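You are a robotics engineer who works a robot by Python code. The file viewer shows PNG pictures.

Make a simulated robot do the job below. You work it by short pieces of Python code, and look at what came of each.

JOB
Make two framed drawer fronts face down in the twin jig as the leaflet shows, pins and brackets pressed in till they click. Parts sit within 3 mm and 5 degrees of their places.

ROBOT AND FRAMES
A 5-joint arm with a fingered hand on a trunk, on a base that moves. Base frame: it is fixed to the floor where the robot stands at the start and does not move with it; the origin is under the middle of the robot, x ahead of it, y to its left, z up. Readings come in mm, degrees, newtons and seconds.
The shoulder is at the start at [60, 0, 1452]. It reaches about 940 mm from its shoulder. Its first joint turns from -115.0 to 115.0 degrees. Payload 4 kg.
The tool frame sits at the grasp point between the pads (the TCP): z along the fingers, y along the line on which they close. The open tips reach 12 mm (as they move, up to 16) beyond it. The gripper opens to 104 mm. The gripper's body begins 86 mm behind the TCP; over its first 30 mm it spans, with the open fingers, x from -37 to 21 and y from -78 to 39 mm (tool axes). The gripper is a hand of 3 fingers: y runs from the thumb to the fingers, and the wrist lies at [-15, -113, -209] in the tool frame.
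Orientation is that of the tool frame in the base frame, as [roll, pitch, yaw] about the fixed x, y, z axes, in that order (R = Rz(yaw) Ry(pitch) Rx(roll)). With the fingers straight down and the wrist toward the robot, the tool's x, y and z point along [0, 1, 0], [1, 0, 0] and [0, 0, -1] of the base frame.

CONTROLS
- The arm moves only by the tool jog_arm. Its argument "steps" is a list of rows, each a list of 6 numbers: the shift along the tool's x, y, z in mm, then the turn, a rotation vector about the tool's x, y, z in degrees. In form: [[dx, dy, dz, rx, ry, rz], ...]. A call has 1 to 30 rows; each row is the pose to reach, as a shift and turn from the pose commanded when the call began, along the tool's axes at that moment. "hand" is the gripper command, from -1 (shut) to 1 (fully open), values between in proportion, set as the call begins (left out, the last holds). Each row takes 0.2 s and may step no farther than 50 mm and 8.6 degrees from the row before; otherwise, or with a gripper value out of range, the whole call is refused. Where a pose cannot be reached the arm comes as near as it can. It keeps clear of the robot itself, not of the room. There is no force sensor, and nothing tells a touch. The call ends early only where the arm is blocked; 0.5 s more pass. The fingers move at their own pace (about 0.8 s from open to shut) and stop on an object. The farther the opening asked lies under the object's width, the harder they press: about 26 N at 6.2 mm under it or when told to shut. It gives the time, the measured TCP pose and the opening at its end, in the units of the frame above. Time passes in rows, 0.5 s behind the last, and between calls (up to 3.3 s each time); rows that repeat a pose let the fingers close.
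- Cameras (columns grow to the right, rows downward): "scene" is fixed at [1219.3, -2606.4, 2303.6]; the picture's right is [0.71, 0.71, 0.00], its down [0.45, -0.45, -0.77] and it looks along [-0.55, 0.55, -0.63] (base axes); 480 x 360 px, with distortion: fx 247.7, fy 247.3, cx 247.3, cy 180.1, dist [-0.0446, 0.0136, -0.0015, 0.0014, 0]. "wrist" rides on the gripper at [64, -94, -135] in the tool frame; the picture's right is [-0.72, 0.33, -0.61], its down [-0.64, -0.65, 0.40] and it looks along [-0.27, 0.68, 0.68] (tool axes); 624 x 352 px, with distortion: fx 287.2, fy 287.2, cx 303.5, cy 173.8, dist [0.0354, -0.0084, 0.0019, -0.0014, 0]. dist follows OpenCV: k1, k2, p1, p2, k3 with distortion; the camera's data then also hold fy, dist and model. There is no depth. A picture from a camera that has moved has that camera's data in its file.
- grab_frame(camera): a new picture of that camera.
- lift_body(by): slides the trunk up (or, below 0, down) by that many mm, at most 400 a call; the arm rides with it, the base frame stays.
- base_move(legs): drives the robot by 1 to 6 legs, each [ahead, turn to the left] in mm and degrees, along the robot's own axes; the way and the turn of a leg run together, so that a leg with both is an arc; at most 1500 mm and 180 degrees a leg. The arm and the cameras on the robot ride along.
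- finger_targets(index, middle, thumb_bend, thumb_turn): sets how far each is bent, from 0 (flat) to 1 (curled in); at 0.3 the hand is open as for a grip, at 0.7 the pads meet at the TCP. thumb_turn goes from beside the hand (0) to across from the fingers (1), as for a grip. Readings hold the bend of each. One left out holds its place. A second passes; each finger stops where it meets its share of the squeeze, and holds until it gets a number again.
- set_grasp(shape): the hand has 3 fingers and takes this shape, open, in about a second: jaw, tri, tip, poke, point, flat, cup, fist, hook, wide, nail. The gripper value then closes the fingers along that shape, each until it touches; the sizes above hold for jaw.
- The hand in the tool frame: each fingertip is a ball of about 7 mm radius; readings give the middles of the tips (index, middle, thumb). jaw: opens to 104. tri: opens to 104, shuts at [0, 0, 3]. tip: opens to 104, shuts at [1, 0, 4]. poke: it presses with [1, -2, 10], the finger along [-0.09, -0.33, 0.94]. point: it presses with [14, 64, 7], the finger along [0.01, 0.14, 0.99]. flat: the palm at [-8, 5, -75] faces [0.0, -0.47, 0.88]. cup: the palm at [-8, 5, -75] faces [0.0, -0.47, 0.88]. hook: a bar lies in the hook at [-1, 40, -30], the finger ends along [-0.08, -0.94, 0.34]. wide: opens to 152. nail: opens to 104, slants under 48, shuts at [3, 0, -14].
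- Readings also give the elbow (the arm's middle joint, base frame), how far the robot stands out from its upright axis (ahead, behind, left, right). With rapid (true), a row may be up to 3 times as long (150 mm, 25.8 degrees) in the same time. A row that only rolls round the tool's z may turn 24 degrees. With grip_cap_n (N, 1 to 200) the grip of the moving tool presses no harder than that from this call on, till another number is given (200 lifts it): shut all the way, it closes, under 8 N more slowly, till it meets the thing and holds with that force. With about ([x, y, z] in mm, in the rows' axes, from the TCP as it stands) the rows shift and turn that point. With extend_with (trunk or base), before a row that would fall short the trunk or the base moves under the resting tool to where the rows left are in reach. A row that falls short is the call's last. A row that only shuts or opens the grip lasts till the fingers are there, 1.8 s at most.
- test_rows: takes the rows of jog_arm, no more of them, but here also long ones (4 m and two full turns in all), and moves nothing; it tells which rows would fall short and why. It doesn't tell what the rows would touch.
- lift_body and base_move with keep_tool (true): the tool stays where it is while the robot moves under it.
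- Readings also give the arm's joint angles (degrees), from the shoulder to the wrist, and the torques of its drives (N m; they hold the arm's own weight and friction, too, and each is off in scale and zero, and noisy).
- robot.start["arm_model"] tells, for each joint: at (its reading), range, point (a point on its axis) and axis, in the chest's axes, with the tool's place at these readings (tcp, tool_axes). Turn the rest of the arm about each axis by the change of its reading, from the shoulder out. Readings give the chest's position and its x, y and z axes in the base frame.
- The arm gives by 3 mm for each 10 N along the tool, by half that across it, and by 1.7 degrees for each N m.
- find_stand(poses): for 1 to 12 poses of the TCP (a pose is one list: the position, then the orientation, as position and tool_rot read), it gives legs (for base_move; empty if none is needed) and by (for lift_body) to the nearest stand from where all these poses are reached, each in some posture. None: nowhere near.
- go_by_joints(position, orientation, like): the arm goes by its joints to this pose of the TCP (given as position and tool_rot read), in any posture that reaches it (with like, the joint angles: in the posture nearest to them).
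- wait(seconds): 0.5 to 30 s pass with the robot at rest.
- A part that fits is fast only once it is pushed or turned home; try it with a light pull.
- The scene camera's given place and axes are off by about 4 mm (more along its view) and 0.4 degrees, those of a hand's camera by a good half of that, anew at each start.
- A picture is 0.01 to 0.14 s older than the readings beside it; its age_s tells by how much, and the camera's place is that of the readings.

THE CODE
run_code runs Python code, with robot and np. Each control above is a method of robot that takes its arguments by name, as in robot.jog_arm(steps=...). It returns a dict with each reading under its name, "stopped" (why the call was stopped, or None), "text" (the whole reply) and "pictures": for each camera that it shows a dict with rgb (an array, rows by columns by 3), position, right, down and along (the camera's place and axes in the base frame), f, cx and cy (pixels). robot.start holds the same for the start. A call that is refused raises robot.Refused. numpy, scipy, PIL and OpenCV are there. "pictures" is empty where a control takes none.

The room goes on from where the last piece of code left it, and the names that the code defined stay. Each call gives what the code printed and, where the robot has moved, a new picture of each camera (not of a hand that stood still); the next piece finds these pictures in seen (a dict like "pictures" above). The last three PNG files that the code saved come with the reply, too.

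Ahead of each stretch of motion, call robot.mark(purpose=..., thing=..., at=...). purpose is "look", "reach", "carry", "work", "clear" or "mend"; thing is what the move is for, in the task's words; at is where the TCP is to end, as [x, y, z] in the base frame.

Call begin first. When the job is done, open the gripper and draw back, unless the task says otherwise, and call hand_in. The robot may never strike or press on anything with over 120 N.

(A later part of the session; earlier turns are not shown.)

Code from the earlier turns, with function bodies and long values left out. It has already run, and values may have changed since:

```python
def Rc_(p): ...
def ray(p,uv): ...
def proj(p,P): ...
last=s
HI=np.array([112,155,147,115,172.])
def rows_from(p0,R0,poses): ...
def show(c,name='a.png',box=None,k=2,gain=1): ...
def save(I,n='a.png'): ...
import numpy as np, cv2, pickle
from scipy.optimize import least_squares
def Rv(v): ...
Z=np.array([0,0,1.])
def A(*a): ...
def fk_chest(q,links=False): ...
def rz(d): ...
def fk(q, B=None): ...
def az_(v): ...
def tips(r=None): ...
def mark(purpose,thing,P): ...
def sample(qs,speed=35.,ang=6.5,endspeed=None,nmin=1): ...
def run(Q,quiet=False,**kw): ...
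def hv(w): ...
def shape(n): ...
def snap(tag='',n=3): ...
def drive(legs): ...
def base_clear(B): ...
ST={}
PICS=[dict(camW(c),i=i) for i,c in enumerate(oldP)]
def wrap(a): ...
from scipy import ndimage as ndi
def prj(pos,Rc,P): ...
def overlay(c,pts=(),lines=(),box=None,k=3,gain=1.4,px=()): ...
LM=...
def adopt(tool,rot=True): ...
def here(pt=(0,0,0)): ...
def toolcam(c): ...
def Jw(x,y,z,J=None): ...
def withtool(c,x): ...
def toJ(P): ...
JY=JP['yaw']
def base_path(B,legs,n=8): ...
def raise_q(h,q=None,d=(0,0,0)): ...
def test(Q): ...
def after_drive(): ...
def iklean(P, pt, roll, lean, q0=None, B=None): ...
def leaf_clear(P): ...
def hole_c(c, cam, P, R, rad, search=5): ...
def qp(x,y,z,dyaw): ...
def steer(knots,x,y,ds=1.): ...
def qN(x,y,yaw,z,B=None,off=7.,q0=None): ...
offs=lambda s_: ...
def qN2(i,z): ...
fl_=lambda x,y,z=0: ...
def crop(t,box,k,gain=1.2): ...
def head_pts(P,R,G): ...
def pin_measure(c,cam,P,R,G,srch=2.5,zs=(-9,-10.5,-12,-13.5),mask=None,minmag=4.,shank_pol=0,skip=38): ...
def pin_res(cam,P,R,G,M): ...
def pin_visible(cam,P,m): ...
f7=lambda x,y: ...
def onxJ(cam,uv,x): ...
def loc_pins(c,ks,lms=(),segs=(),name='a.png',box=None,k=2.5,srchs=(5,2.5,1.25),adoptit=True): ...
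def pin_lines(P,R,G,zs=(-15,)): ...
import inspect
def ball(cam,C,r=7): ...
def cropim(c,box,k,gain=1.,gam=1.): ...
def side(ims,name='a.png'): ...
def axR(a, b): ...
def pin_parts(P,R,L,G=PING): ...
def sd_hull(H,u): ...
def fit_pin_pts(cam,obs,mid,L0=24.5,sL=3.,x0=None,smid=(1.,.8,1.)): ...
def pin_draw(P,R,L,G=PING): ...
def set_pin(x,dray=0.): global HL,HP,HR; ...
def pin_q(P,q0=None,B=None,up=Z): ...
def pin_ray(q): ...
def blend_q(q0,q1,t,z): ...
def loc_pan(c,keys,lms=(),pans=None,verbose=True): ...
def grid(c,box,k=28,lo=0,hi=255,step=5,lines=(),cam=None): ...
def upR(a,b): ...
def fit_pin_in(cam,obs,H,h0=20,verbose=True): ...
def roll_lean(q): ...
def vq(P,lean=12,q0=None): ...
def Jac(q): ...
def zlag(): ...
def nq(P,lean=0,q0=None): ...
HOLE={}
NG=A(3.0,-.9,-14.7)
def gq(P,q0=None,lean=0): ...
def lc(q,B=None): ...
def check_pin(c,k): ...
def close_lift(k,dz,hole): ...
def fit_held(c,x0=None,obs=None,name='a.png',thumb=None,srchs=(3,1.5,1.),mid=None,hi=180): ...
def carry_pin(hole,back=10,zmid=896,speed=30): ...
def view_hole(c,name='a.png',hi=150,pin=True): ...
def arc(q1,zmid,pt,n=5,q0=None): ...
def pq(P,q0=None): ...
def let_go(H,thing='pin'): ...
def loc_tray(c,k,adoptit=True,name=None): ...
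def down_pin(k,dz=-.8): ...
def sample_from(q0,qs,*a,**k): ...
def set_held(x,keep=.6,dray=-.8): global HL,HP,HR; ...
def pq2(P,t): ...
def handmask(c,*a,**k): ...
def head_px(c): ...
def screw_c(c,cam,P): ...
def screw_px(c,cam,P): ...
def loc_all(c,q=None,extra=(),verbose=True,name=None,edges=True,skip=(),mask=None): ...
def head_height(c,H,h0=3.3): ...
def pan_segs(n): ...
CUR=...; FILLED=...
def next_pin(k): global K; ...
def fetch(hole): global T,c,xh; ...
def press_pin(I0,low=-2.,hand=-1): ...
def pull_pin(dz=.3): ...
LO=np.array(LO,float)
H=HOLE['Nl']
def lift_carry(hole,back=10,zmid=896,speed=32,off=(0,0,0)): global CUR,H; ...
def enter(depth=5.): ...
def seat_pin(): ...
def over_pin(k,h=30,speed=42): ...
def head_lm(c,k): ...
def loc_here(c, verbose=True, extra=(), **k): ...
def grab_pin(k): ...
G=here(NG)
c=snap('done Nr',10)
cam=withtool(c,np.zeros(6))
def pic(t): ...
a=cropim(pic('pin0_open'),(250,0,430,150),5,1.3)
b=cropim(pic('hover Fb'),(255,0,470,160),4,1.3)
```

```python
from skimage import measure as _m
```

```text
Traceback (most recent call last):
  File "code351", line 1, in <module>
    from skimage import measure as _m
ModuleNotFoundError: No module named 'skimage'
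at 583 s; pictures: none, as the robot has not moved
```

```python
def goldness(c):
    a=c['rgb'].astype(np.float32); return (a[...,1]-a[...,2])/(a.sum(2)/3+12)
def boxpts(sx,sy,z0,z1): return np.array([(x*sx/2,y*sy/2,z) for x in(-1,1) for y in(-1,1) for z in(z0,z1)],float)
BG=A(14,48,2.5,3,30,21)  # plate W,L,T; tab t,w; total height
def br_boxes(P,R,G): return [boxpts(G[0],G[1],0,G[2])@R.T+P,boxpts(G[3],G[4],G[2]-.5,G[5])@R.T+P]
def gold_contour(c,cam,P,R,G,margin=5,thr=None,mask=None):
    U=np.concatenate([proj(cam,b) for b in br_boxes(P,R,G)]); x0,y0=np.floor(U.min(0)-margin).astype(int); x1,y1=np.ceil(U.max(0)+margin).astype(int)
    x0,y0,x1,y1=max(x0,0),max(y0,0),min(x1,624),min(y1,352)
    if x1-x0<8 or y1-y0<8: return np.zeros((0,2))
    g_=goldness(c)[y0:y1,x0:x1]; S=4; gu=cv2.resize(g_,None,fx=S,fy=S,interpolation=cv2.INTER_CUBIC)
    if thr is None: thr=(np.percentile(g_,92)+np.percentile(g_,25))/2
    cs,_=cv2.findContours((gu>thr).astype(np.uint8),cv2.RETR_EXTERNAL,cv2.CHAIN_APPROX_NONE)
    if not cs: return np.zeros((0,2))
    C=max(cs,key=cv2.contourArea)[:,0].astype(float)[::6]; C=(C+.5)/S-.5+A(x0,y0)
    ok=(C[:,0]>x0+1.5)&(C[:,0]<x1-2.5)&(C[:,1]>y0+1.5)&(C[:,1]<y1-2.5)
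    if mask is not None: ok&=~mask[np.clip(C[:,1].round().astype(int),0,351),np.clip(C[:,0].round().astype(int),0,623)]
    return C[ok]
def sil_res(cam,P,R,G,C):
    pos,Rc=cam['position'],Rc_(cam); return np.min([sd_hull(prj(pos,Rc,b),C) for b in br_boxes(P,R,G)],0)
def br_lines(P,R,G):
    out=[]
    for sx,sy,z0,z1 in ((G[0],G[1],0,G[2]),(G[3],G[4],G[2],G[5])):
        for z in (z0,z1): out.append(np.array([(x*sx/2,y*sy/2,z) for x,y in ((-1,-1),(-1,1),(1,1),(1,-1),(-1,-1))])@R.T+P)
    return out
BR0=[A(257.5,-423.5-71.3*k,0) for k in range(4)]
def brpose(b,z=856.): return Jw(b[0],b[1],z),rz(JY+b[2])
views=[pic('over pin%d'%k) for k in range(1,8)]; cams=[withtool(v,np.zeros(6)) for v in views]
OB=[]
for vi,(v,cam) in enumerate(zip(views,cams)):
    m=ndi.binary_dilation(handmask(v),iterations=3)
    for k in range(4):
        P,R=brpose(BR0[k]); Q_=Rc_(cam)@(P-cam['position'])
        if Q_[2]<30 or np.hypot(*Q_[:2])>1.25*Q_[2]: continue
        U=np.concatenate([proj(cam,b) for b in br_boxes(P,R,BG)])
        if U.min()<3 or U[:,0].max()>620 or U[:,1].max()>348 or m[U[:,1].astype(int),U[:,0].astype(int)].any(): continue
        C=gold_contour(v,cam,P,R,BG,7); OB.append((vi,k,C))
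print([(a,b,len(C)) for a,b,C in OB])
def res(x):
    G=x[:6]; return np.concatenate([sil_res(cams[vi],*brpose(x[7+3*k:10+3*k],x[6]),G,C)/.4 for vi,k,C in OB]+[[(x[6]-856)/.3,(x[2]-2.5)/.5]])
o=least_squares(res,np.r_[BG,856,np.concatenate(BR0)],loss='soft_l1'); x=o.x; print(x[:7].round(2),x[7:].reshape(4,3).round(2),np.median(np.abs(o.fun))*.4)
BG=x[:6].copy(); BR=[x[7+3*k:10+3*k].copy() for k in range(4)]; ZT=x[6]
ims=[]
for vi,k,C in OB[:1]+OB[4:6]+OB[-1:]:
    cen=C.mean(0).astype(int); I=grid(views[vi],(cen[0]-45,max(cen[1]-38,0),cen[0]+45,max(cen[1]-38,0)+76),5,0,190,step=20,lines=br_lines(*brpose(BR[k],ZT),BG),cam=cams[vi]); ims.append(I)
side(ims)
```

```text
[(1, 0, 99), (2, 0, 111), (3, 0, 133), (3, 1, 105), (4, 1, 123), (4, 2, 99), (5, 1, 150), (5, 2, 113), (6, 2, 135), (6, 3, 104)]
[ 13.36  47.89   2.79   2.9   29.69  19.82 856.39] [[ 257.42 -424.26    0.57]
 [ 257.59 -494.58   -0.62]
 [ 257.64 -564.4    -0.37]
 [ 256.95 -634.52   -0.25]] 0.18311122230555643
at 583 s; pictures: a.png
```

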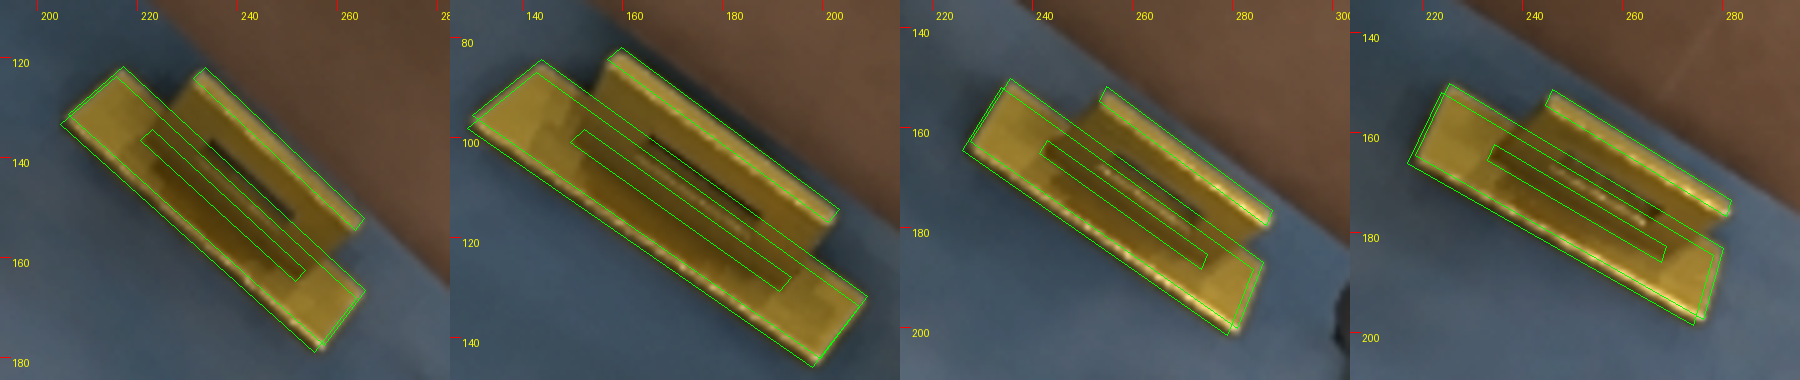

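```python
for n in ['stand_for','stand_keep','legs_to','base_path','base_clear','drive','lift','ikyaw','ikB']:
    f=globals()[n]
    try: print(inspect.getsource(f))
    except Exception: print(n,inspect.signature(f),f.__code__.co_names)
BG=A(13.7,48,3,3,30,20); ZT=856.2
JM=A(-2.5,-.5,3.7)   # bracket's tab centre between the jaw's tips
GZ=13.5
TGT={k:(HOLE[k+'1']+HOLE[k+'2'])/2 for k in ('Fr','Fl','Nr','Nl')}
def stand_v(P,u,head,yaw=JY,z=1273.):
    def f(v):
        B=A(u,v,head,z); q=iklean(P,JM,0,0,A(-90,65,85,-8,0),B); return wrap(az_(fk(q,B)[1][:,1])-yaw),q,B
    from scipy.optimize import brentq
    v=brentq(lambda v:f(v)[0],P[1]-100,P[1]+200); return f(v)[2],f(v)[1]
for nm,P in [('B%d'%k,brpose(BR[k],ZT)[0]+Z*GZ) for k in range(4)]+[(k,TGT[k]+Z*GZ) for k in TGT]:
    B,q=stand_v(P,214,-90+JY); print(nm,P.round(0),B.round(0),q.round(0),base_clear(B))
```

```text
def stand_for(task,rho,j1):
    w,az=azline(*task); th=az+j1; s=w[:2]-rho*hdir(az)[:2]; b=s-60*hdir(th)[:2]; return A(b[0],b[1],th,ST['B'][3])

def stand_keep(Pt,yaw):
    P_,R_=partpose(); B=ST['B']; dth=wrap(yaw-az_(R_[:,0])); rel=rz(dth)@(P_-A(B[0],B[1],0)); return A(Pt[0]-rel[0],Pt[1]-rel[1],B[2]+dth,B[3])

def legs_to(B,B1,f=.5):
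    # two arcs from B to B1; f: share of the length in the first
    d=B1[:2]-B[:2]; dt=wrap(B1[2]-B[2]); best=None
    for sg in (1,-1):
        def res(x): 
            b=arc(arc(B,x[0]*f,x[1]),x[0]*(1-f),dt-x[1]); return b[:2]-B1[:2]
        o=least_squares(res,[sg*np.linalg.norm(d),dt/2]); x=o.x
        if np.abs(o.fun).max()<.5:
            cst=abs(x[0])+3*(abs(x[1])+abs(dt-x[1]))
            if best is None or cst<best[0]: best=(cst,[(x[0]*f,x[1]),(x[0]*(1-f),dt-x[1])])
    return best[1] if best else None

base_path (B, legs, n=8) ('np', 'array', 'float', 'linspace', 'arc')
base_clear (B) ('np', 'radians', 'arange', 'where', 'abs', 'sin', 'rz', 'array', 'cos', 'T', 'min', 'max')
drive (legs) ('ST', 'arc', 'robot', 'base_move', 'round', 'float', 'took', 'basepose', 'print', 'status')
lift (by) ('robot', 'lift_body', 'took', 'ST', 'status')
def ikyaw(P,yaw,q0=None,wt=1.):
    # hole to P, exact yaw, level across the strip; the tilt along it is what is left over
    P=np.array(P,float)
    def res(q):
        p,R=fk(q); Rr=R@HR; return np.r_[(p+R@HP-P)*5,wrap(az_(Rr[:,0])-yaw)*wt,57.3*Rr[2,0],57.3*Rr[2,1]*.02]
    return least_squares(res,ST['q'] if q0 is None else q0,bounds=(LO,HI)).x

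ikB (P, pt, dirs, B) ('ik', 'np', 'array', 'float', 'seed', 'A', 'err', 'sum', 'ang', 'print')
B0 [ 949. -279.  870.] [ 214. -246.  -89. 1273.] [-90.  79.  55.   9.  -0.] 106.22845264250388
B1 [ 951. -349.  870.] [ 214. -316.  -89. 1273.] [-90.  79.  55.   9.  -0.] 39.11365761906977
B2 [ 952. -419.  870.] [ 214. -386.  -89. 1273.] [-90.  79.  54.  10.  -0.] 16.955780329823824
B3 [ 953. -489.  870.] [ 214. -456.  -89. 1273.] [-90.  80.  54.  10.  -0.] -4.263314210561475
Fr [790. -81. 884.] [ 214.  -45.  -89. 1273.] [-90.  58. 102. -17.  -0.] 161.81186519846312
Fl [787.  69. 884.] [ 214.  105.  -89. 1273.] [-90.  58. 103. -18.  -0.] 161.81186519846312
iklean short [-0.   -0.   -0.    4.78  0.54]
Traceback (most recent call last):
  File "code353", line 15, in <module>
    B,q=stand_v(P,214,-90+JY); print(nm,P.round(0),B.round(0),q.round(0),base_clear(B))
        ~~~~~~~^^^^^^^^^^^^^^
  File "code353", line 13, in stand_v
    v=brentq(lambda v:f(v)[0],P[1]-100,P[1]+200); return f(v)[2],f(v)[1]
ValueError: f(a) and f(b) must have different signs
at 583 s; pictures: none, as the robot has not moved
```

```python
harc=arc
def arc(B,d,t):
    h=np.radians(t)/2; ch=d*(np.sin(h)/h if abs(h)>1e-9 else 1.); a=np.radians(B[2])+h
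    return A(B[0]+ch*np.cos(a),B[1]+ch*np.sin(a),B[2]+t,B[3])
def stand_v(P,u,head,lean=0,yaw=JY,z=1273.):
    def f(v):
        B=A(u,v,head,z); q=iklean(P,JM,0,lean,A(-85,65,85,-8,-lean*1.6),B); return wrap(az_(fk(q,B)[1][:,1])-yaw),q,B
    v0=P[1]+35+(P[0]-u)*np.tan(np.radians(1.35*lean))
    from scipy.optimize import brentq
    v=brentq(lambda v:f(v)[0],v0-45,v0+45); return f(v)[2],f(v)[1]
for u,lean in ((205,8),(195,8),(200,12)):
    print('u',u,'lean',lean)
    for nm,P in [('B%d'%k,brpose(BR[k],ZT)[0]+Z*GZ) for k in range(4)]+[(k,TGT[k]+Z*GZ) for k in TGT]:
        try: B,q=stand_v(P,u,-90,lean); print(' ',nm,B.round(0),q.round(0),round(base_clear(B)))
        except Exception as e_: print(nm,e_)
print(base_clear(ST['B']))
```

```text
u 205 lean 8
  B0 [ 205. -100.  -90. 1273.] [-81.  83.  47.  13. -13.] 170
  B1 [ 205. -171.  -90. 1273.] [-81.  83.  46.  13. -13.] 170
  B2 [ 205. -240.  -90. 1273.] [-81.  84.  45.  14. -13.] 109
  B3 [ 205. -310.  -90. 1273.] [-81.  84.  45.  14. -13.] 47
  Fr [ 205.   71.  -90. 1273.] [-81.  60.  99. -16. -13.] 170
  Fl [ 205.  221.  -90. 1273.] [-81.  59.  99. -16. -13.] 128
  Nr [ 205.   39.  -90. 1273.] [-81.  52. 133. -42. -13.] 170
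  Nl [ 205.  188.  -90. 1273.] [-81.  52. 133. -43. -13.] 158
u 195 lean 8
  B0 [ 195.  -99.  -90. 1273.] [-81.  86.  41.  16. -13.] 180
  B1 [ 195. -169.  -90. 1273.] [-81.  86.  40.  17. -13.] 178
  B2 [ 195. -238.  -90. 1273.] [-81.  87.  39.  17. -13.] 114
  B3 [ 195. -308.  -90. 1273.] [-81.  87.  38.  17. -13.] 55
  Fr [ 195.   73.  -90. 1273.] [-81.  60.  96. -14. -13.] 180
  Fl [ 195.  222.  -90. 1273.] [-81.  60.  97. -15. -13.] 129
  Nr [ 195.   40.  -90. 1273.] [-81.  52. 131. -41. -13.] 180
  Nl [ 195.  190.  -90. 1273.] [-81.  52. 132. -41. -13.] 160
u 200 lean 12
  B0 [ 200.  -27.  -90. 1273.] [-76.  88.  36.  18. -19.] 175
  B1 [ 200.  -97.  -90. 1273.] [-76.  89.  35.  18. -19.] 175
  B2 [ 200. -167.  -90. 1273.] [-76.  89.  33.  19. -19.] 175
  B3 [ 200. -237.  -90. 1273.] [-76.  90.  33.  19. -19.] 114
  Fr [ 200.  130.  -90. 1273.] [-76.  61.  95. -15. -19.] 175
  Fl [ 200.  279.  -90. 1273.] [-76.  61.  96. -15. -19.] 75
  Nr [ 200.   81.  -90. 1273.] [-76.  52. 131. -42. -19.] 175
  Nl [ 200.  231.  -90. 1273.] [-76.  52. 131. -42. -19.] 120
42.98915127212241
at 583 s; pictures: none, as the robot has not moved
```

```python
BL=7.; UB=210.
Bn,qn=stand_v(TGT['Nr']+Z*(GZ+30),UB,-89,BL); Bn2,qn2=stand_v(TGT['Nr']-Z*5,UB,-89,BL); print(qn,qn2)
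r=test([ST['q']+(qn-ST['q'])*t for t in (.3,.6,1)]+[qn2]); ok1='every row' in r['text']
PB=lambda k:brpose(BR[k],ZT)[0]+Z*GZ
B3,q3=stand_v(PB(3),UB,-89,BL); print(B3,q3,base_clear(B3))
r=test([ST['q']+(raise_q(40,q3)-ST['q'])*t for t in np.linspace(0,1,12)[1:]]+[q3]); ok2='every row' in r['text']
best=min(((np.linalg.norm(arc(ST['B'],d_,-32)[:2]-B3[:2]),d_) for d_ in np.arange(-80,30,.5))); Bq=arc(ST['B'],best[1],-32); print(best,Bq,[round(base_clear(b)) for b in base_path(ST['B'],[(best[1],-32)])])
```

```text
[-80.94  45.74 136.55 -39.84 -11.53] [-80.94  55.34 131.97 -44.87 -11.53]
every row is in reach
fingertips at the last pose, as now bent (base frame): [[649.0, 173.0, 880.0], [648.0, 149.0, 914.0], [634.0, 139.0, 881.0]]
[ 210.   -329.14  -89.   1273.  ] [-80.94  81.69  48.94  11.82 -11.53] 31.34072608921595
every row is in reach
fingertips at the last pose, as now bent (base frame): [[832.0, 463.0, 884.0], [830.0, 439.0, 918.0], [817.0, 428.0, 885.0]]
(np.float64(4.1742600683915825), np.float64(-26.5)) [ 214.03 -328.03  -89.01 1273.1 ] [43, 49, 52, 51, 58, 57, 57, 40, 29]
at 583 s; pictures: scene, wrist
```

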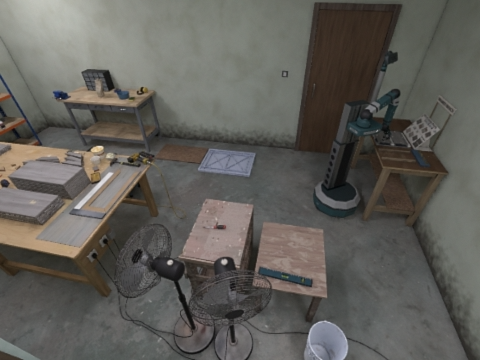

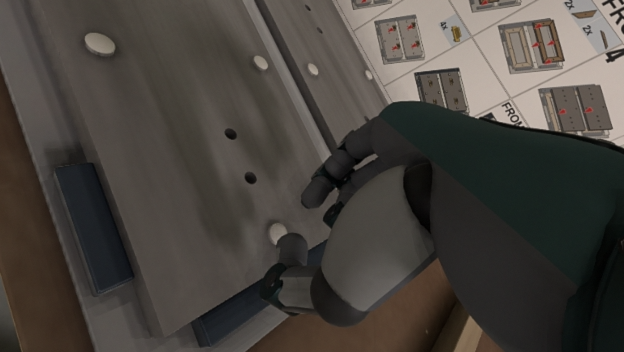

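```python
assert ok1 and ok2
mark('reach','bracket',PB(3))
qup=iklean(here(JM)+A(45,-25,60),JM,0,BL); print(qup)
Q=sample([raise_q(20),qup],30,6); r=test(Q); assert 'every row' in r['text']
run(Q)
drive([(-26.5,-32)]); after_drive(); print(ST['B'],here(JM),ST['dp'])
shape('jaw'); print(last['gripper_width'],tips().tolist())
c=snap('after turn',4); show(c,'a.png',None,2,1.3)
```

```text
[-86.51  42.89 127.09 -27.54 -11.63]
every row is in reach
fingertips at the last pose, as now bent (base frame): [[642.0, 250.0, 955.0], [642.0, 226.0, 989.0], [630.0, 214.0, 956.0]]
t 584.9 tcp [ 660.2 -165.6  941.2] read-cmd [-1.6  1.3 -0.7] [ 0.  -0.  -0.1] dq [-0.1  0.5 -0.2 -0.5 -0.1] w 23.2 cz 1271.7 tq [  0.23 -15.16  -5.04  -0.48   0.03]
base [ 214.2 -329.2  -89.3 1272. ] off [ 0.2 -1.2 -0.3 -1.1]
t 586.9 tcp [ 686.2 -403.9  939.5] read-cmd [-0.8  2.7 -1.3] [ 0.  -0.1 -0.1] dq [ 0.   0.5 -0.2 -0.6 -0.1] w 23.2 cz 1272.0 tq [  0.29 -15.28  -4.88  -0.44   0.02]
[ 214.19 -329.22  -89.32 1272.  ] [ 685.21 -407.65  937.66] [ 0.  0. -2.]
t 587.8 tcp [ 686.2 -404.1  939.4] read-cmd [ 0.9  0.5 -1.6] [ 0.3  0.4 -0.2] dq [ 0.   0.5 -0.2 -0.6 -0.1] w 96.3 cz 1272.0 tq [ -0.02 -15.74  -4.6   -0.49   0.08]
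96.3 [[5.1, 58.2, 3.7], [-11.4, 53.9, 4.7], [1.0, -57.6, 2.3]]
at 588 s; pictures: scene, wrist, a.png
```

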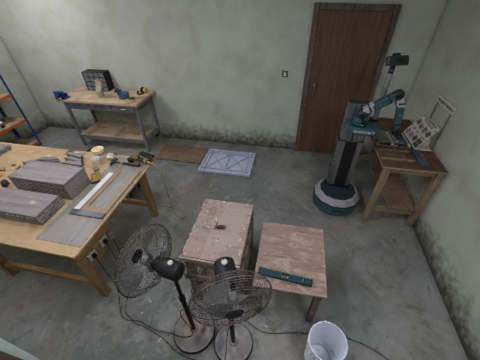

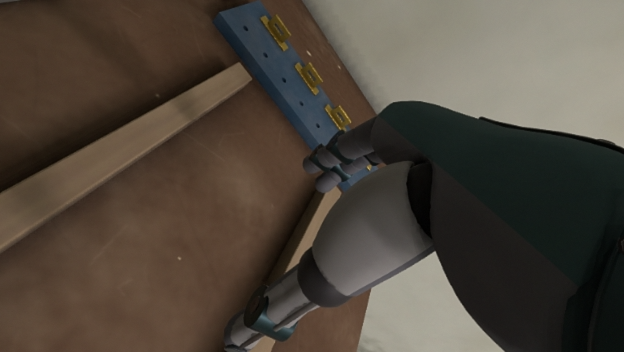

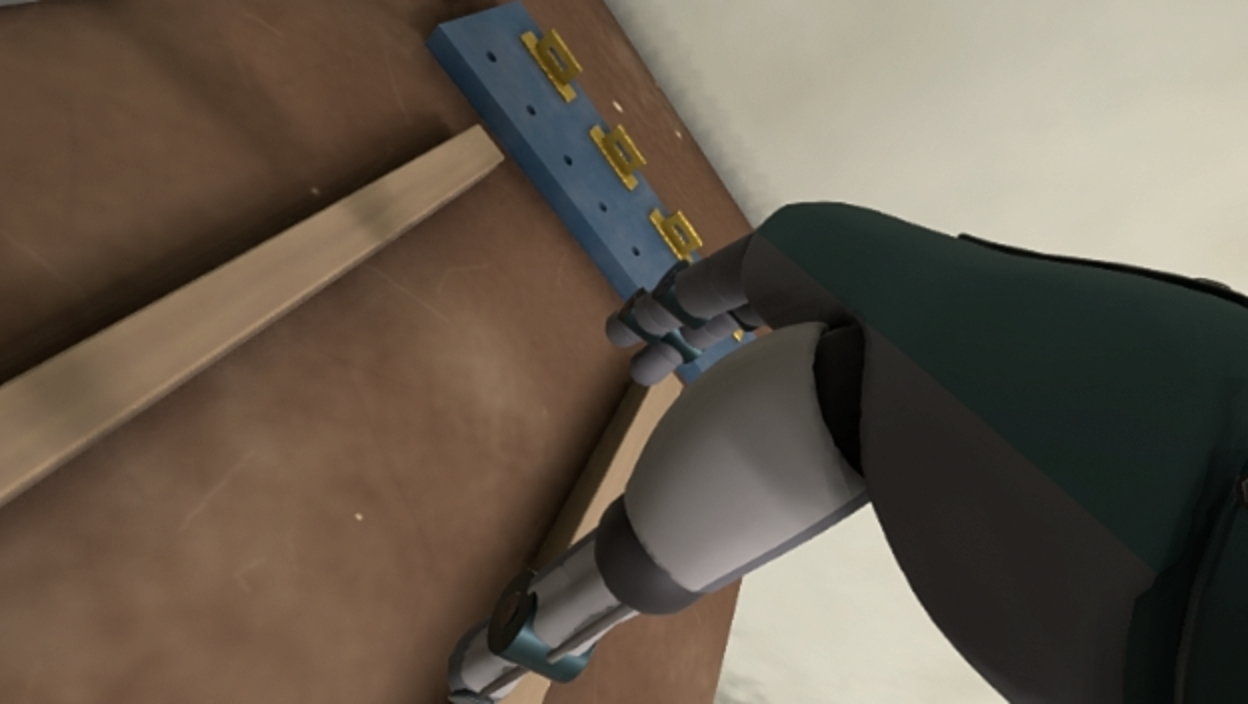

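```python
cv_=withtool(pic('over pin7'),np.zeros(6))
for u in ((356,120),(250,35)):
    o_,d_=ray(cv_,A(*u)); print('table back edge',(o_+d_*(842-o_[2])/d_[2]).round(0))
def loc_tray2(c,name=None,pr=(3,3,1.5,.3,.3,.5),brs=None,verbose=True):
    c0={**c,'tool':fk(ST['q'])}; x=np.zeros(6); cam=withtool(c0,x); m=ndi.binary_dilation(handmask(c),iterations=3); O=[]
    def vis(P,b=9):
        Q_=Rc_(cam)@(P-cam['position'])
        if Q_[2]<30 or np.hypot(*Q_[:2])>1.3*Q_[2]: return False
        a=proj(cam,P)[0]; return b<a[0]<624-b and b<a[1]<352-b and not m[int(a[1]),int(a[0])]
    for k in [k for k in LM if k[0]=='T']:
        if vis(LM[k]):
            uv=hole_c(c,cam,LM[k],np.eye(3),3.5,7)
            if uv is not None: O.append((k,LM[k],uv))
    CB=[]
    for it in range(2):
        if it:
            cam=withtool(c0,x)
            for k in (INTRAY if brs is None else brs):
                P,R=brpose(BR[k],ZT)
                if vis(P+Z*8,25): C=gold_contour(c,cam,P,R,BG,5,mask=m); CB.append((k,C)) if len(C)>25 else None
        def res(x):
            cam=withtool(c0,x); return np.concatenate([(proj(cam,P)[0]-u)/.25 for k,P,u in O]+[sil_res(cam,*brpose(BR[k],ZT),BG,C)/1.2 for k,C in CB]+[x/A(*pr)])
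        o=least_squares(res,x,loss='soft_l1'); x=o.x
    cam=withtool(c0,x); c['tool']=(c0['tool'][0]+x[:3],Rv(x[3:])@c0['tool'][1])
    if verbose: print('x',x,'sd',np.sqrt(np.diag(np.linalg.inv(o.jac.T@o.jac))),[(k,(proj(cam,P)[0]-u).round(1).tolist()) for k,P,u in O],[(k,len(C),np.median(np.abs(sil_res(cam,*brpose(BR[k],ZT),BG,C))).round(2)) for k,C in CB])
    if name: save(overlay(cam,px=[o_[2] for o_ in O],lines=sum([br_lines(*brpose(BR[k],ZT),BG) for k,C in CB],[]),box=(100,20,460,330),k=3.2,gain=1.3),name)
    return c['tool']
INTRAY={0,1,2,3}
T=loc_tray2(c,'b.png')
```

```text
table back edge [1126. -598.  842.]
table back edge [1119. -439.  842.]
x [ 3.58  0.03 -0.43  0.15  0.57 -0.5 ] sd [0.96 1.43 1.27 0.21 0.28 0.3 ] [('T0', [-0.1, -0.1]), ('T1', [0.0, -0.1]), ('T2', [0.2, -0.1]), ('T3', [0.4, -0.1]), ('T4', [0.4, -0.1])] [(0, 68, np.float64(0.67)), (1, 71, np.float64(1.0)), (2, 36, np.float64(0.91))]
at 588 s; pictures: b.png
```

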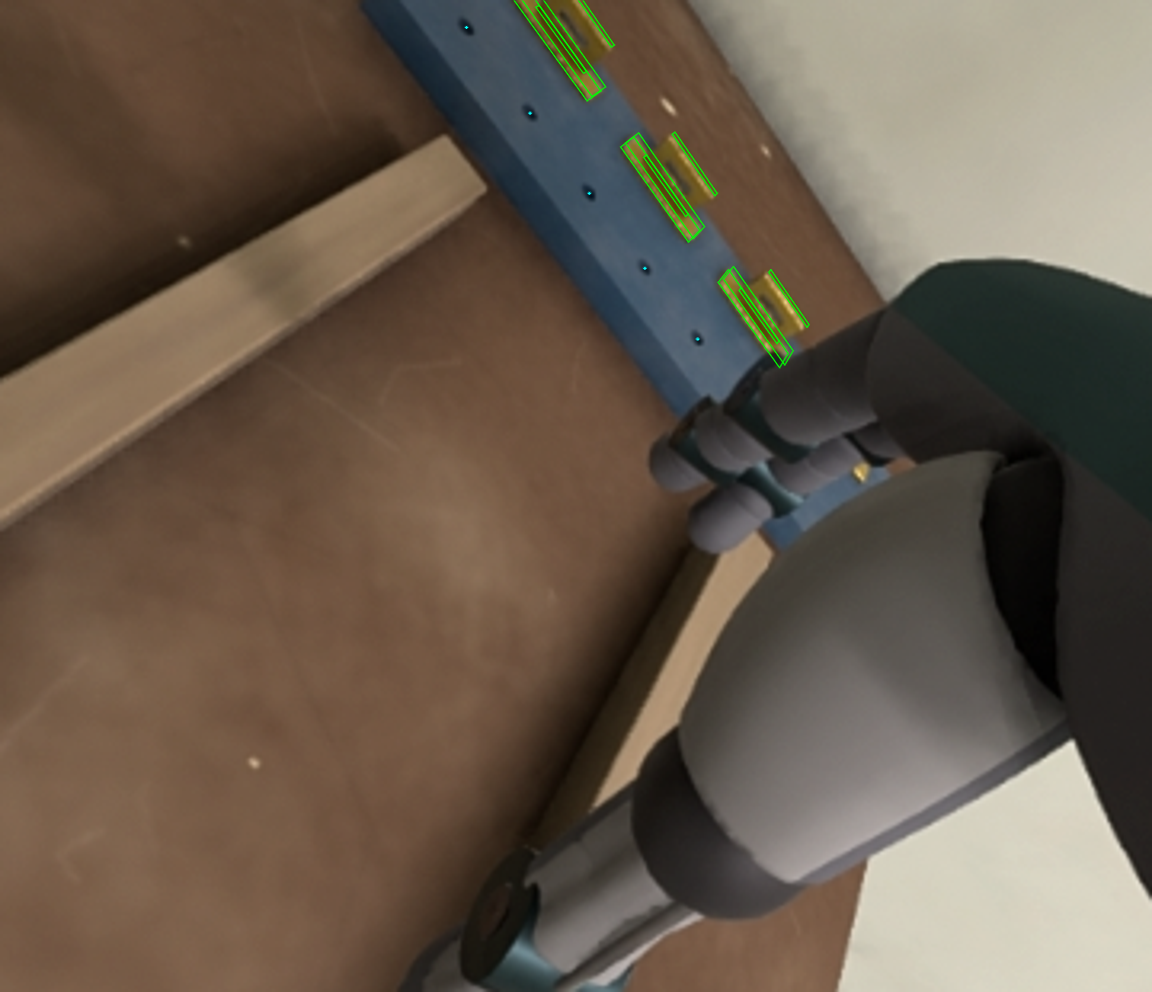

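```python
ST['dp']=A(3,0,-2.4); ST['dR']=np.eye(3)
def jq(P,lean=None,roll=0,q0=None): return iklean(P,JM,roll,BL if lean is None else lean,q0)
def sq(P,yaw,q0=None):
    # tips' middle at P, pinch level and along yaw; the lean is what is left over
    P=np.array(P,float)
    def res(q):
        p,R=fk(q); return np.r_[(p+R@JM-P)*5,wrap(az_(R[:,1])-yaw),57.3*R[2,1]]
    o=least_squares(res,np.clip(ST['q'] if q0 is None else q0,LO+.01,HI-.01),bounds=(LO,HI)); assert np.abs(o.fun).max()<.3; return o.x
JAWPTS=np.array([(5,30,10),(15,55,-20),(-22,55,-20),(15,68,-55),(-28,62,-60),(24,50,-90),(-37,39,-86),(21,39,-86),(-37,39,-120),(21,39,-120),(64,-94,-135),(90,-94,-135),(-37,-78,-86),(21,-78,-86)],float)
def lc(q,B=None):
    p,R=fk(q,B); return round(leaf_clear(p+JAWPTS@R.T))
def over_br(k,h=34):
    q1=sq(PB(k)+Z*h,JY+BR[k][2],A(-81,75,55,10,-11.5)); print('lean',roll_lean(q1))
    Q=sample(harc(q1,930,JM),40,6.5,14); cl_=min(lc(q) for q in Q); print(len(Q),'rows, leaflet',cl_); assert cl_>20 and len(Q)<28
    r=robot.test_rows(steps=rows_from(*fk_chest(ST['q']),[fk_chest(q) for q in Q])); assert 'every row is in reach' in r['text'],r['text']
    run(Q,hand=hv(26),grip_cap_n=200); print(last['gripper_width'],tips().tolist()); return snap('over br%d'%k,6)
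KB=3; c=over_br(KB); T=loc_tray2(c,'b.png'); p,R=T; print('JM rel',toJ(p+R@JM)-toJ(PB(KB)),'yaw',az_(R[:,1])-JY,'roll',np.degrees(np.arcsin(-R[2,1])))
```

```text
lean (np.float64(-1.6583040302060046e-14), np.float64(6.868885003579054))
10 rows, leaflet 167
t 590.3 tcp [ 949.8 -486.9  907.9] read-cmd [-3.3 -0.4  0.8] [ 0.1  0.  -0.1] dq [ 0.1  0.2 -0.2  0.   0. ] w 23.8 cz 1272.0 tq [  0.11 -24.61  -9.61  -0.47   0.03]
23.8 [[5.5, 19.8, 4.0], [-11.0, 19.6, 4.0], [0.0, -21.2, 2.7]]
x [-1.02 -1.14  1.65  0.26  0.01 -0.12] sd [0.25 0.21 0.37 0.18 0.23 0.09] [('T4', [-0.3, 0.9]), ('T5', [-0.3, 0.4]), ('T6', [-0.4, 0.0]), ('T7', [-0.4, -0.3])] [(1, 153, np.float64(0.35)), (2, 118, np.float64(0.27))]
JM rel [-1.05 -1.11 35.64] yaw -0.37016918856405356 roll 0.0074713073719817075
at 590 s; pictures: scene, wrist, b.png
```

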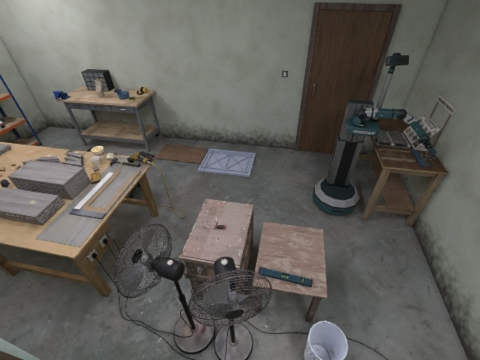

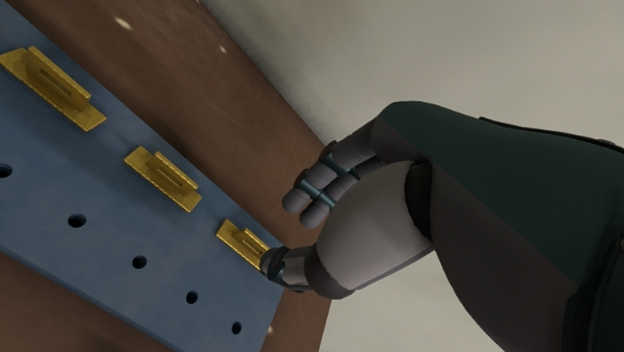

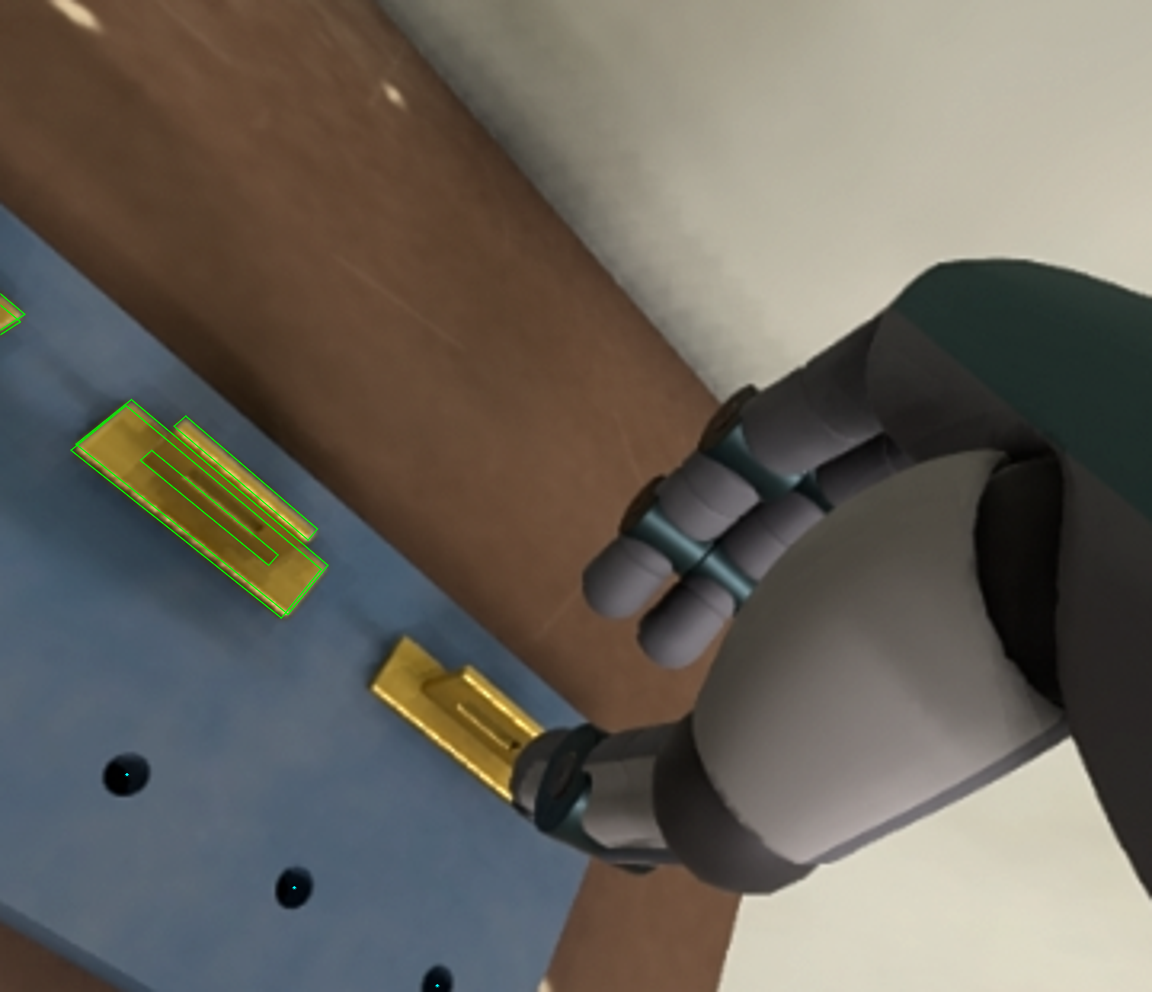

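```python
adopt(T)
def down_br(k):
    yw=JY+BR[k][2]; run([sq(PB(k)+Z*h,yw) for h in (20,7,0)]); return snap('at br%d'%k,6)
c=down_br(KB); T=loc_tray2(c); p,R=T; print('JM rel',toJ(p+R@JM)-toJ(PB(KB)),'yaw',az_(R[:,1])-JY,'roll',np.degrees(np.arcsin(-R[2,1])))
cam=withtool(c,np.zeros(6)); grid(c,(230,180,340,280),10,0,190,step=10,lines=br_lines(*brpose(BR[KB],ZT),BG),cam=cam).save('a.png')
```

```text
dp [ 2.  -1.1 -0.7] dR [ 0.26  0.01 -0.12]
t 591.9 tcp [ 952.3 -484.8  873.2] read-cmd [-0.9  1.6  0.1] [-0.3 -0.1  0. ] dq [-0.   0.3 -0.3 -0.   0.2] w 23.8 cz 1272.0 tq [  0.02 -23.61  -9.98  -0.36   0.06]
x [ 0.56  0.34 -0.42  0.09 -0.21  0.05] sd [0.14 0.09 0.28 0.13 0.26 0.08] [('T4', [-0.3, 0.7]), ('T5', [-0.6, 0.3]), ('T6', [-0.5, 0.0]), ('T7', [-0.5, -0.3])] [(1, 173, np.float64(0.39)), (2, 138, np.float64(0.31))]
JM rel [ 0.59  0.33 -0.43] yaw -0.20099702961122246 roll -0.21064629817115915
at 592 s; pictures: scene, wrist, a.png
```

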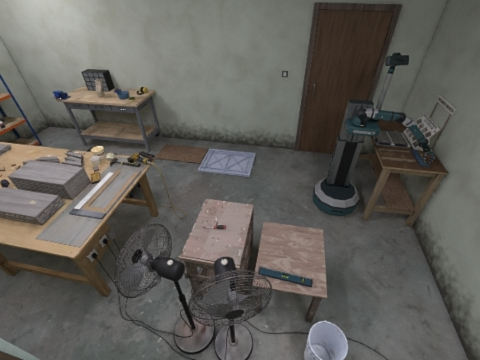

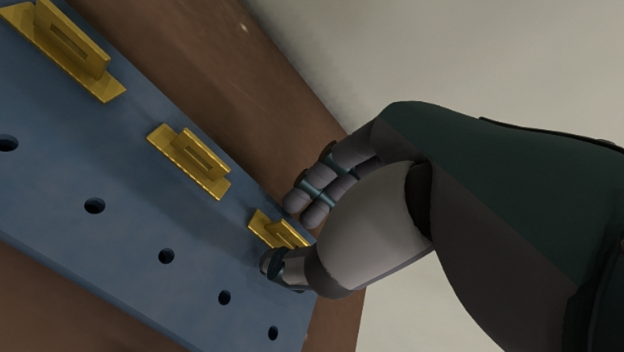

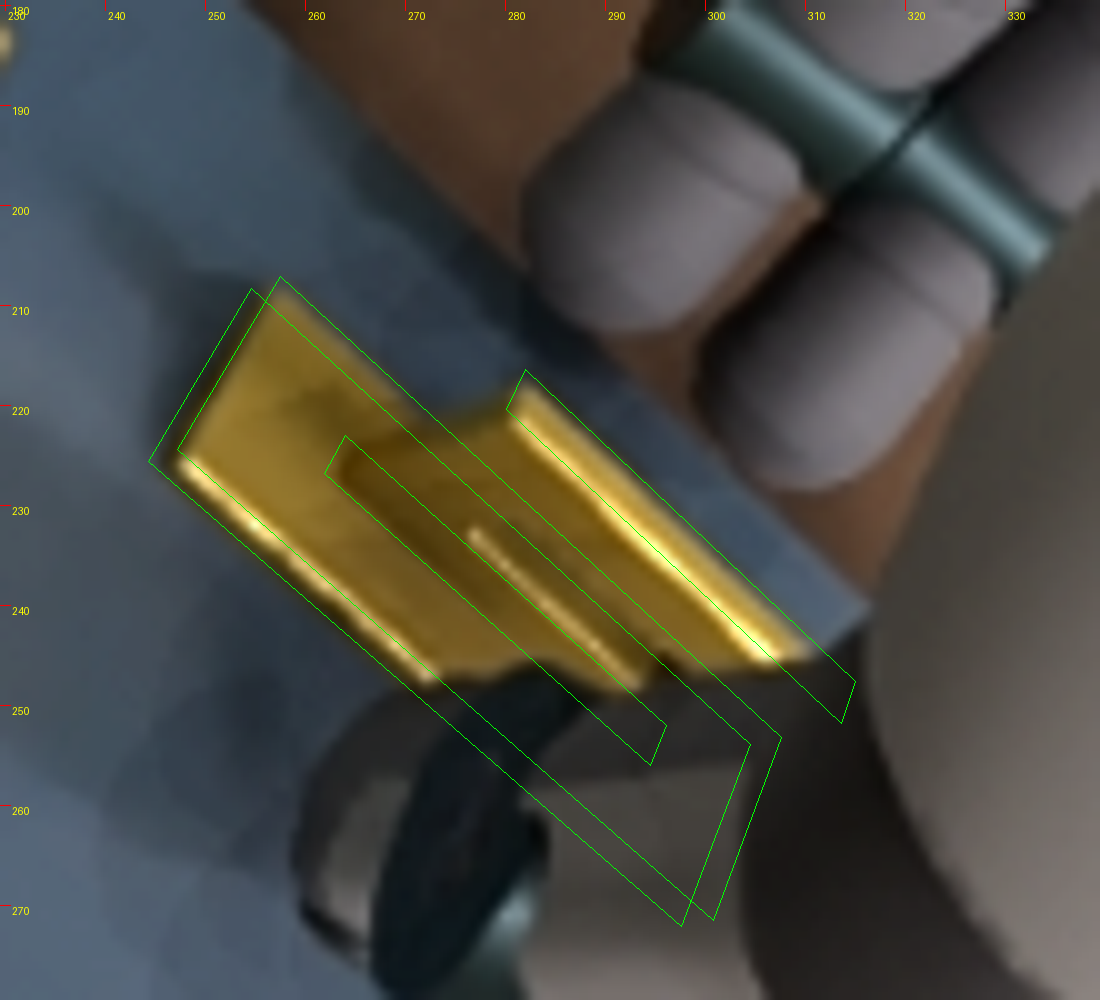

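```python
c_open=c
run([ST['q'].copy()],hand=-1,grip_cap_n=15); print(last['gripper_width'],tips().tolist(),last['bend'])
c=snap('br3 closed',6); T=loc_tray2(c,brs=[1,2]); cam=withtool(c,np.zeros(6)); p,R=T
print('JM rel',toJ(p+R@JM)-toJ(PB(KB)),'yaw',az_(R[:,1])-JY,'roll',np.degrees(np.arcsin(-R[2,1])))
grid(c,(230,180,340,280),10,0,190,step=10,lines=br_lines(*brpose(BR[KB],ZT),BG),cam=cam).save('a.png')
```

```text
t 593.2 tcp [ 952.2 -484.8  873. ] read-cmd [-0.9  1.7 -0.1] [-0.3 -0.1  0. ] dq [-0.   0.3 -0.3 -0.   0.2] w 1.0 cz 1272.0 tq [  0.06 -23.67  -9.84  -0.52   0.09]
1.0 [[6.0, 4.7, 4.1], [-10.7, 5.8, 4.8], [0.1, -9.2, 2.7]] [0.71, 0.7, 0.69, 1.0]
x [ 0.47  0.38 -0.5   0.05 -0.24  0.04] sd [0.14 0.09 0.27 0.13 0.27 0.08] [('T4', [-0.3, 0.8]), ('T5', [-0.6, 0.3]), ('T6', [-0.6, 0.0]), ('T7', [-0.5, -0.2])] [(1, 172, np.float64(0.4)), (2, 139, np.float64(0.28))]
JM rel [ 0.49  0.37 -0.51] yaw -0.20595453340820802 roll -0.2398578739672774
at 593 s; pictures: scene, wrist, a.png
```

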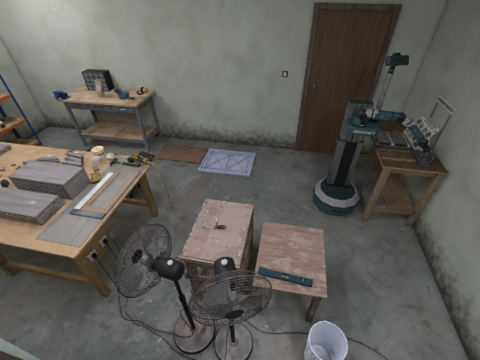

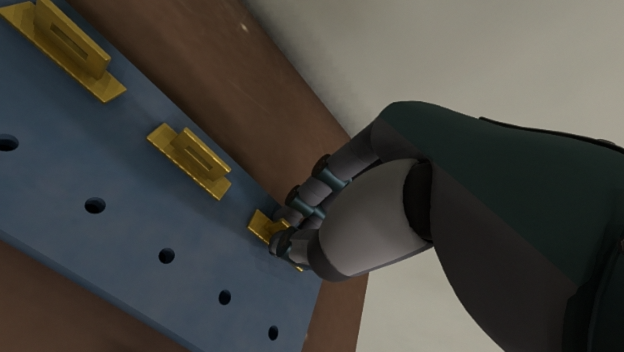

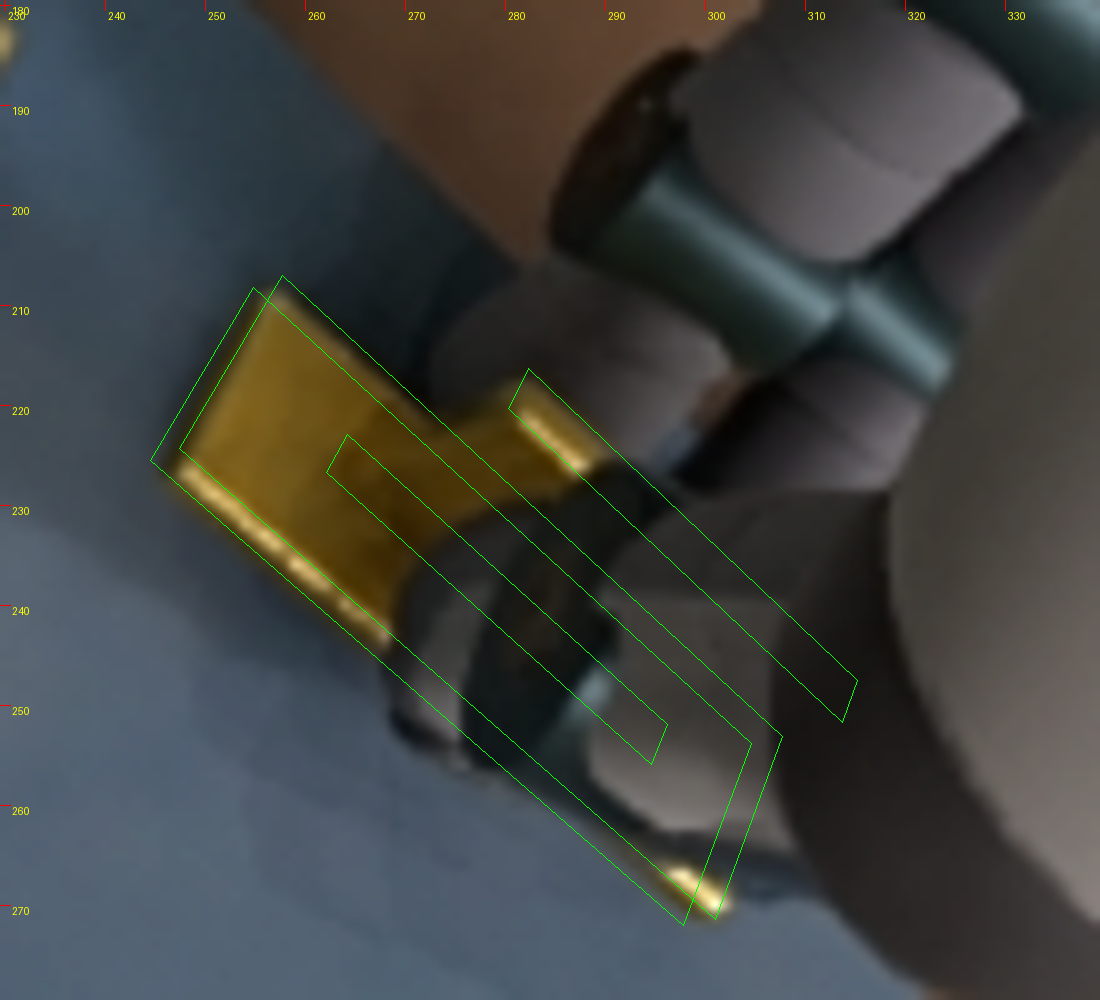

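```python
c_closed=c
mark('carry','bracket',TGT['Fr']+Z*GZ)
G=here(JM); yw=az_(fk(ST['q'])[1][:,1])
run([sq(G+Z*h,yw) for h in (5,12,22,36)]); print(last['gripper_width'],tips().tolist())
c=snap('br3 up',10); ct=toolcam(c)
p,R=c_closed['tool']; P_,R_=brpose(BR[KB],ZT); BP0,BR0_=R.T@(P_-p),R.T@R_; print(BP0)
grid(c,(225,190,325,290),11,0,170,step=10,lines=br_lines(BP0,BR0_,BG)[:2],cam=ct).save('a.png')
```

```text
t 594.9 tcp [ 952.  -484.5  908.3] read-cmd [-1.1  2.  -0.8] [-0.3 -0.1  0. ] dq [ 0.1  0.1  0.  -0.3  0.2] w 1.2 cz 1272.0 tq [ -0.09 -23.97 -10.09  -0.46   0.07]
1.2 [[4.8, 4.9, 4.1], [-10.4, 4.9, 3.7], [0.0, -8.2, 2.4]]
[-1.38 -1.05 16.65]
at 595 s; pictures: scene, wrist, a.png
```

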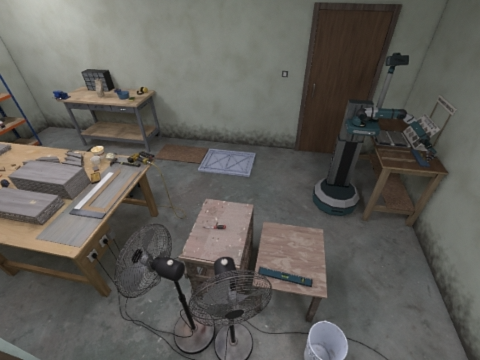

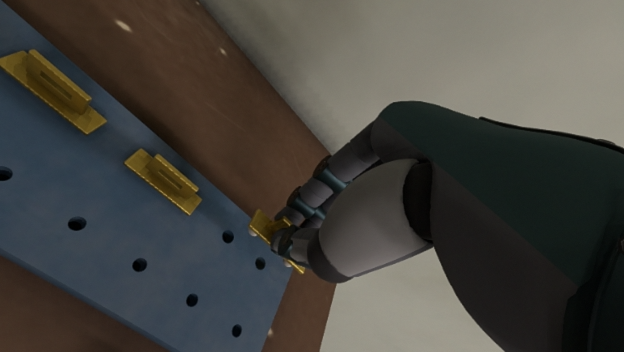

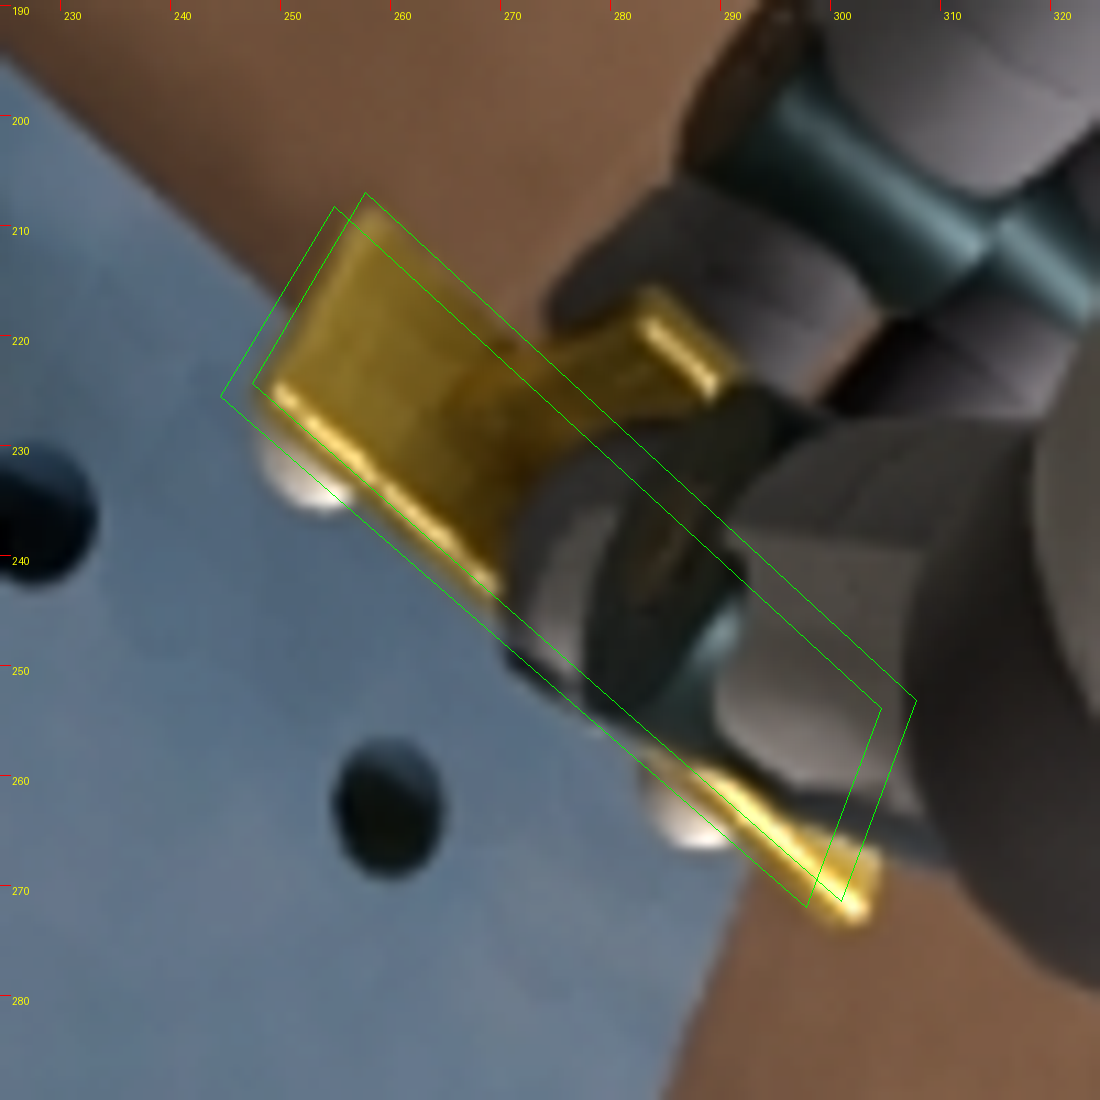

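```python
grid(c,(243,203,297,247),22,0,170).save('a.png'); grid(c,(274,250,314,280),22,0,230).save('b.png')
```

```text
at 595 s; pictures: a.png, b.png
```

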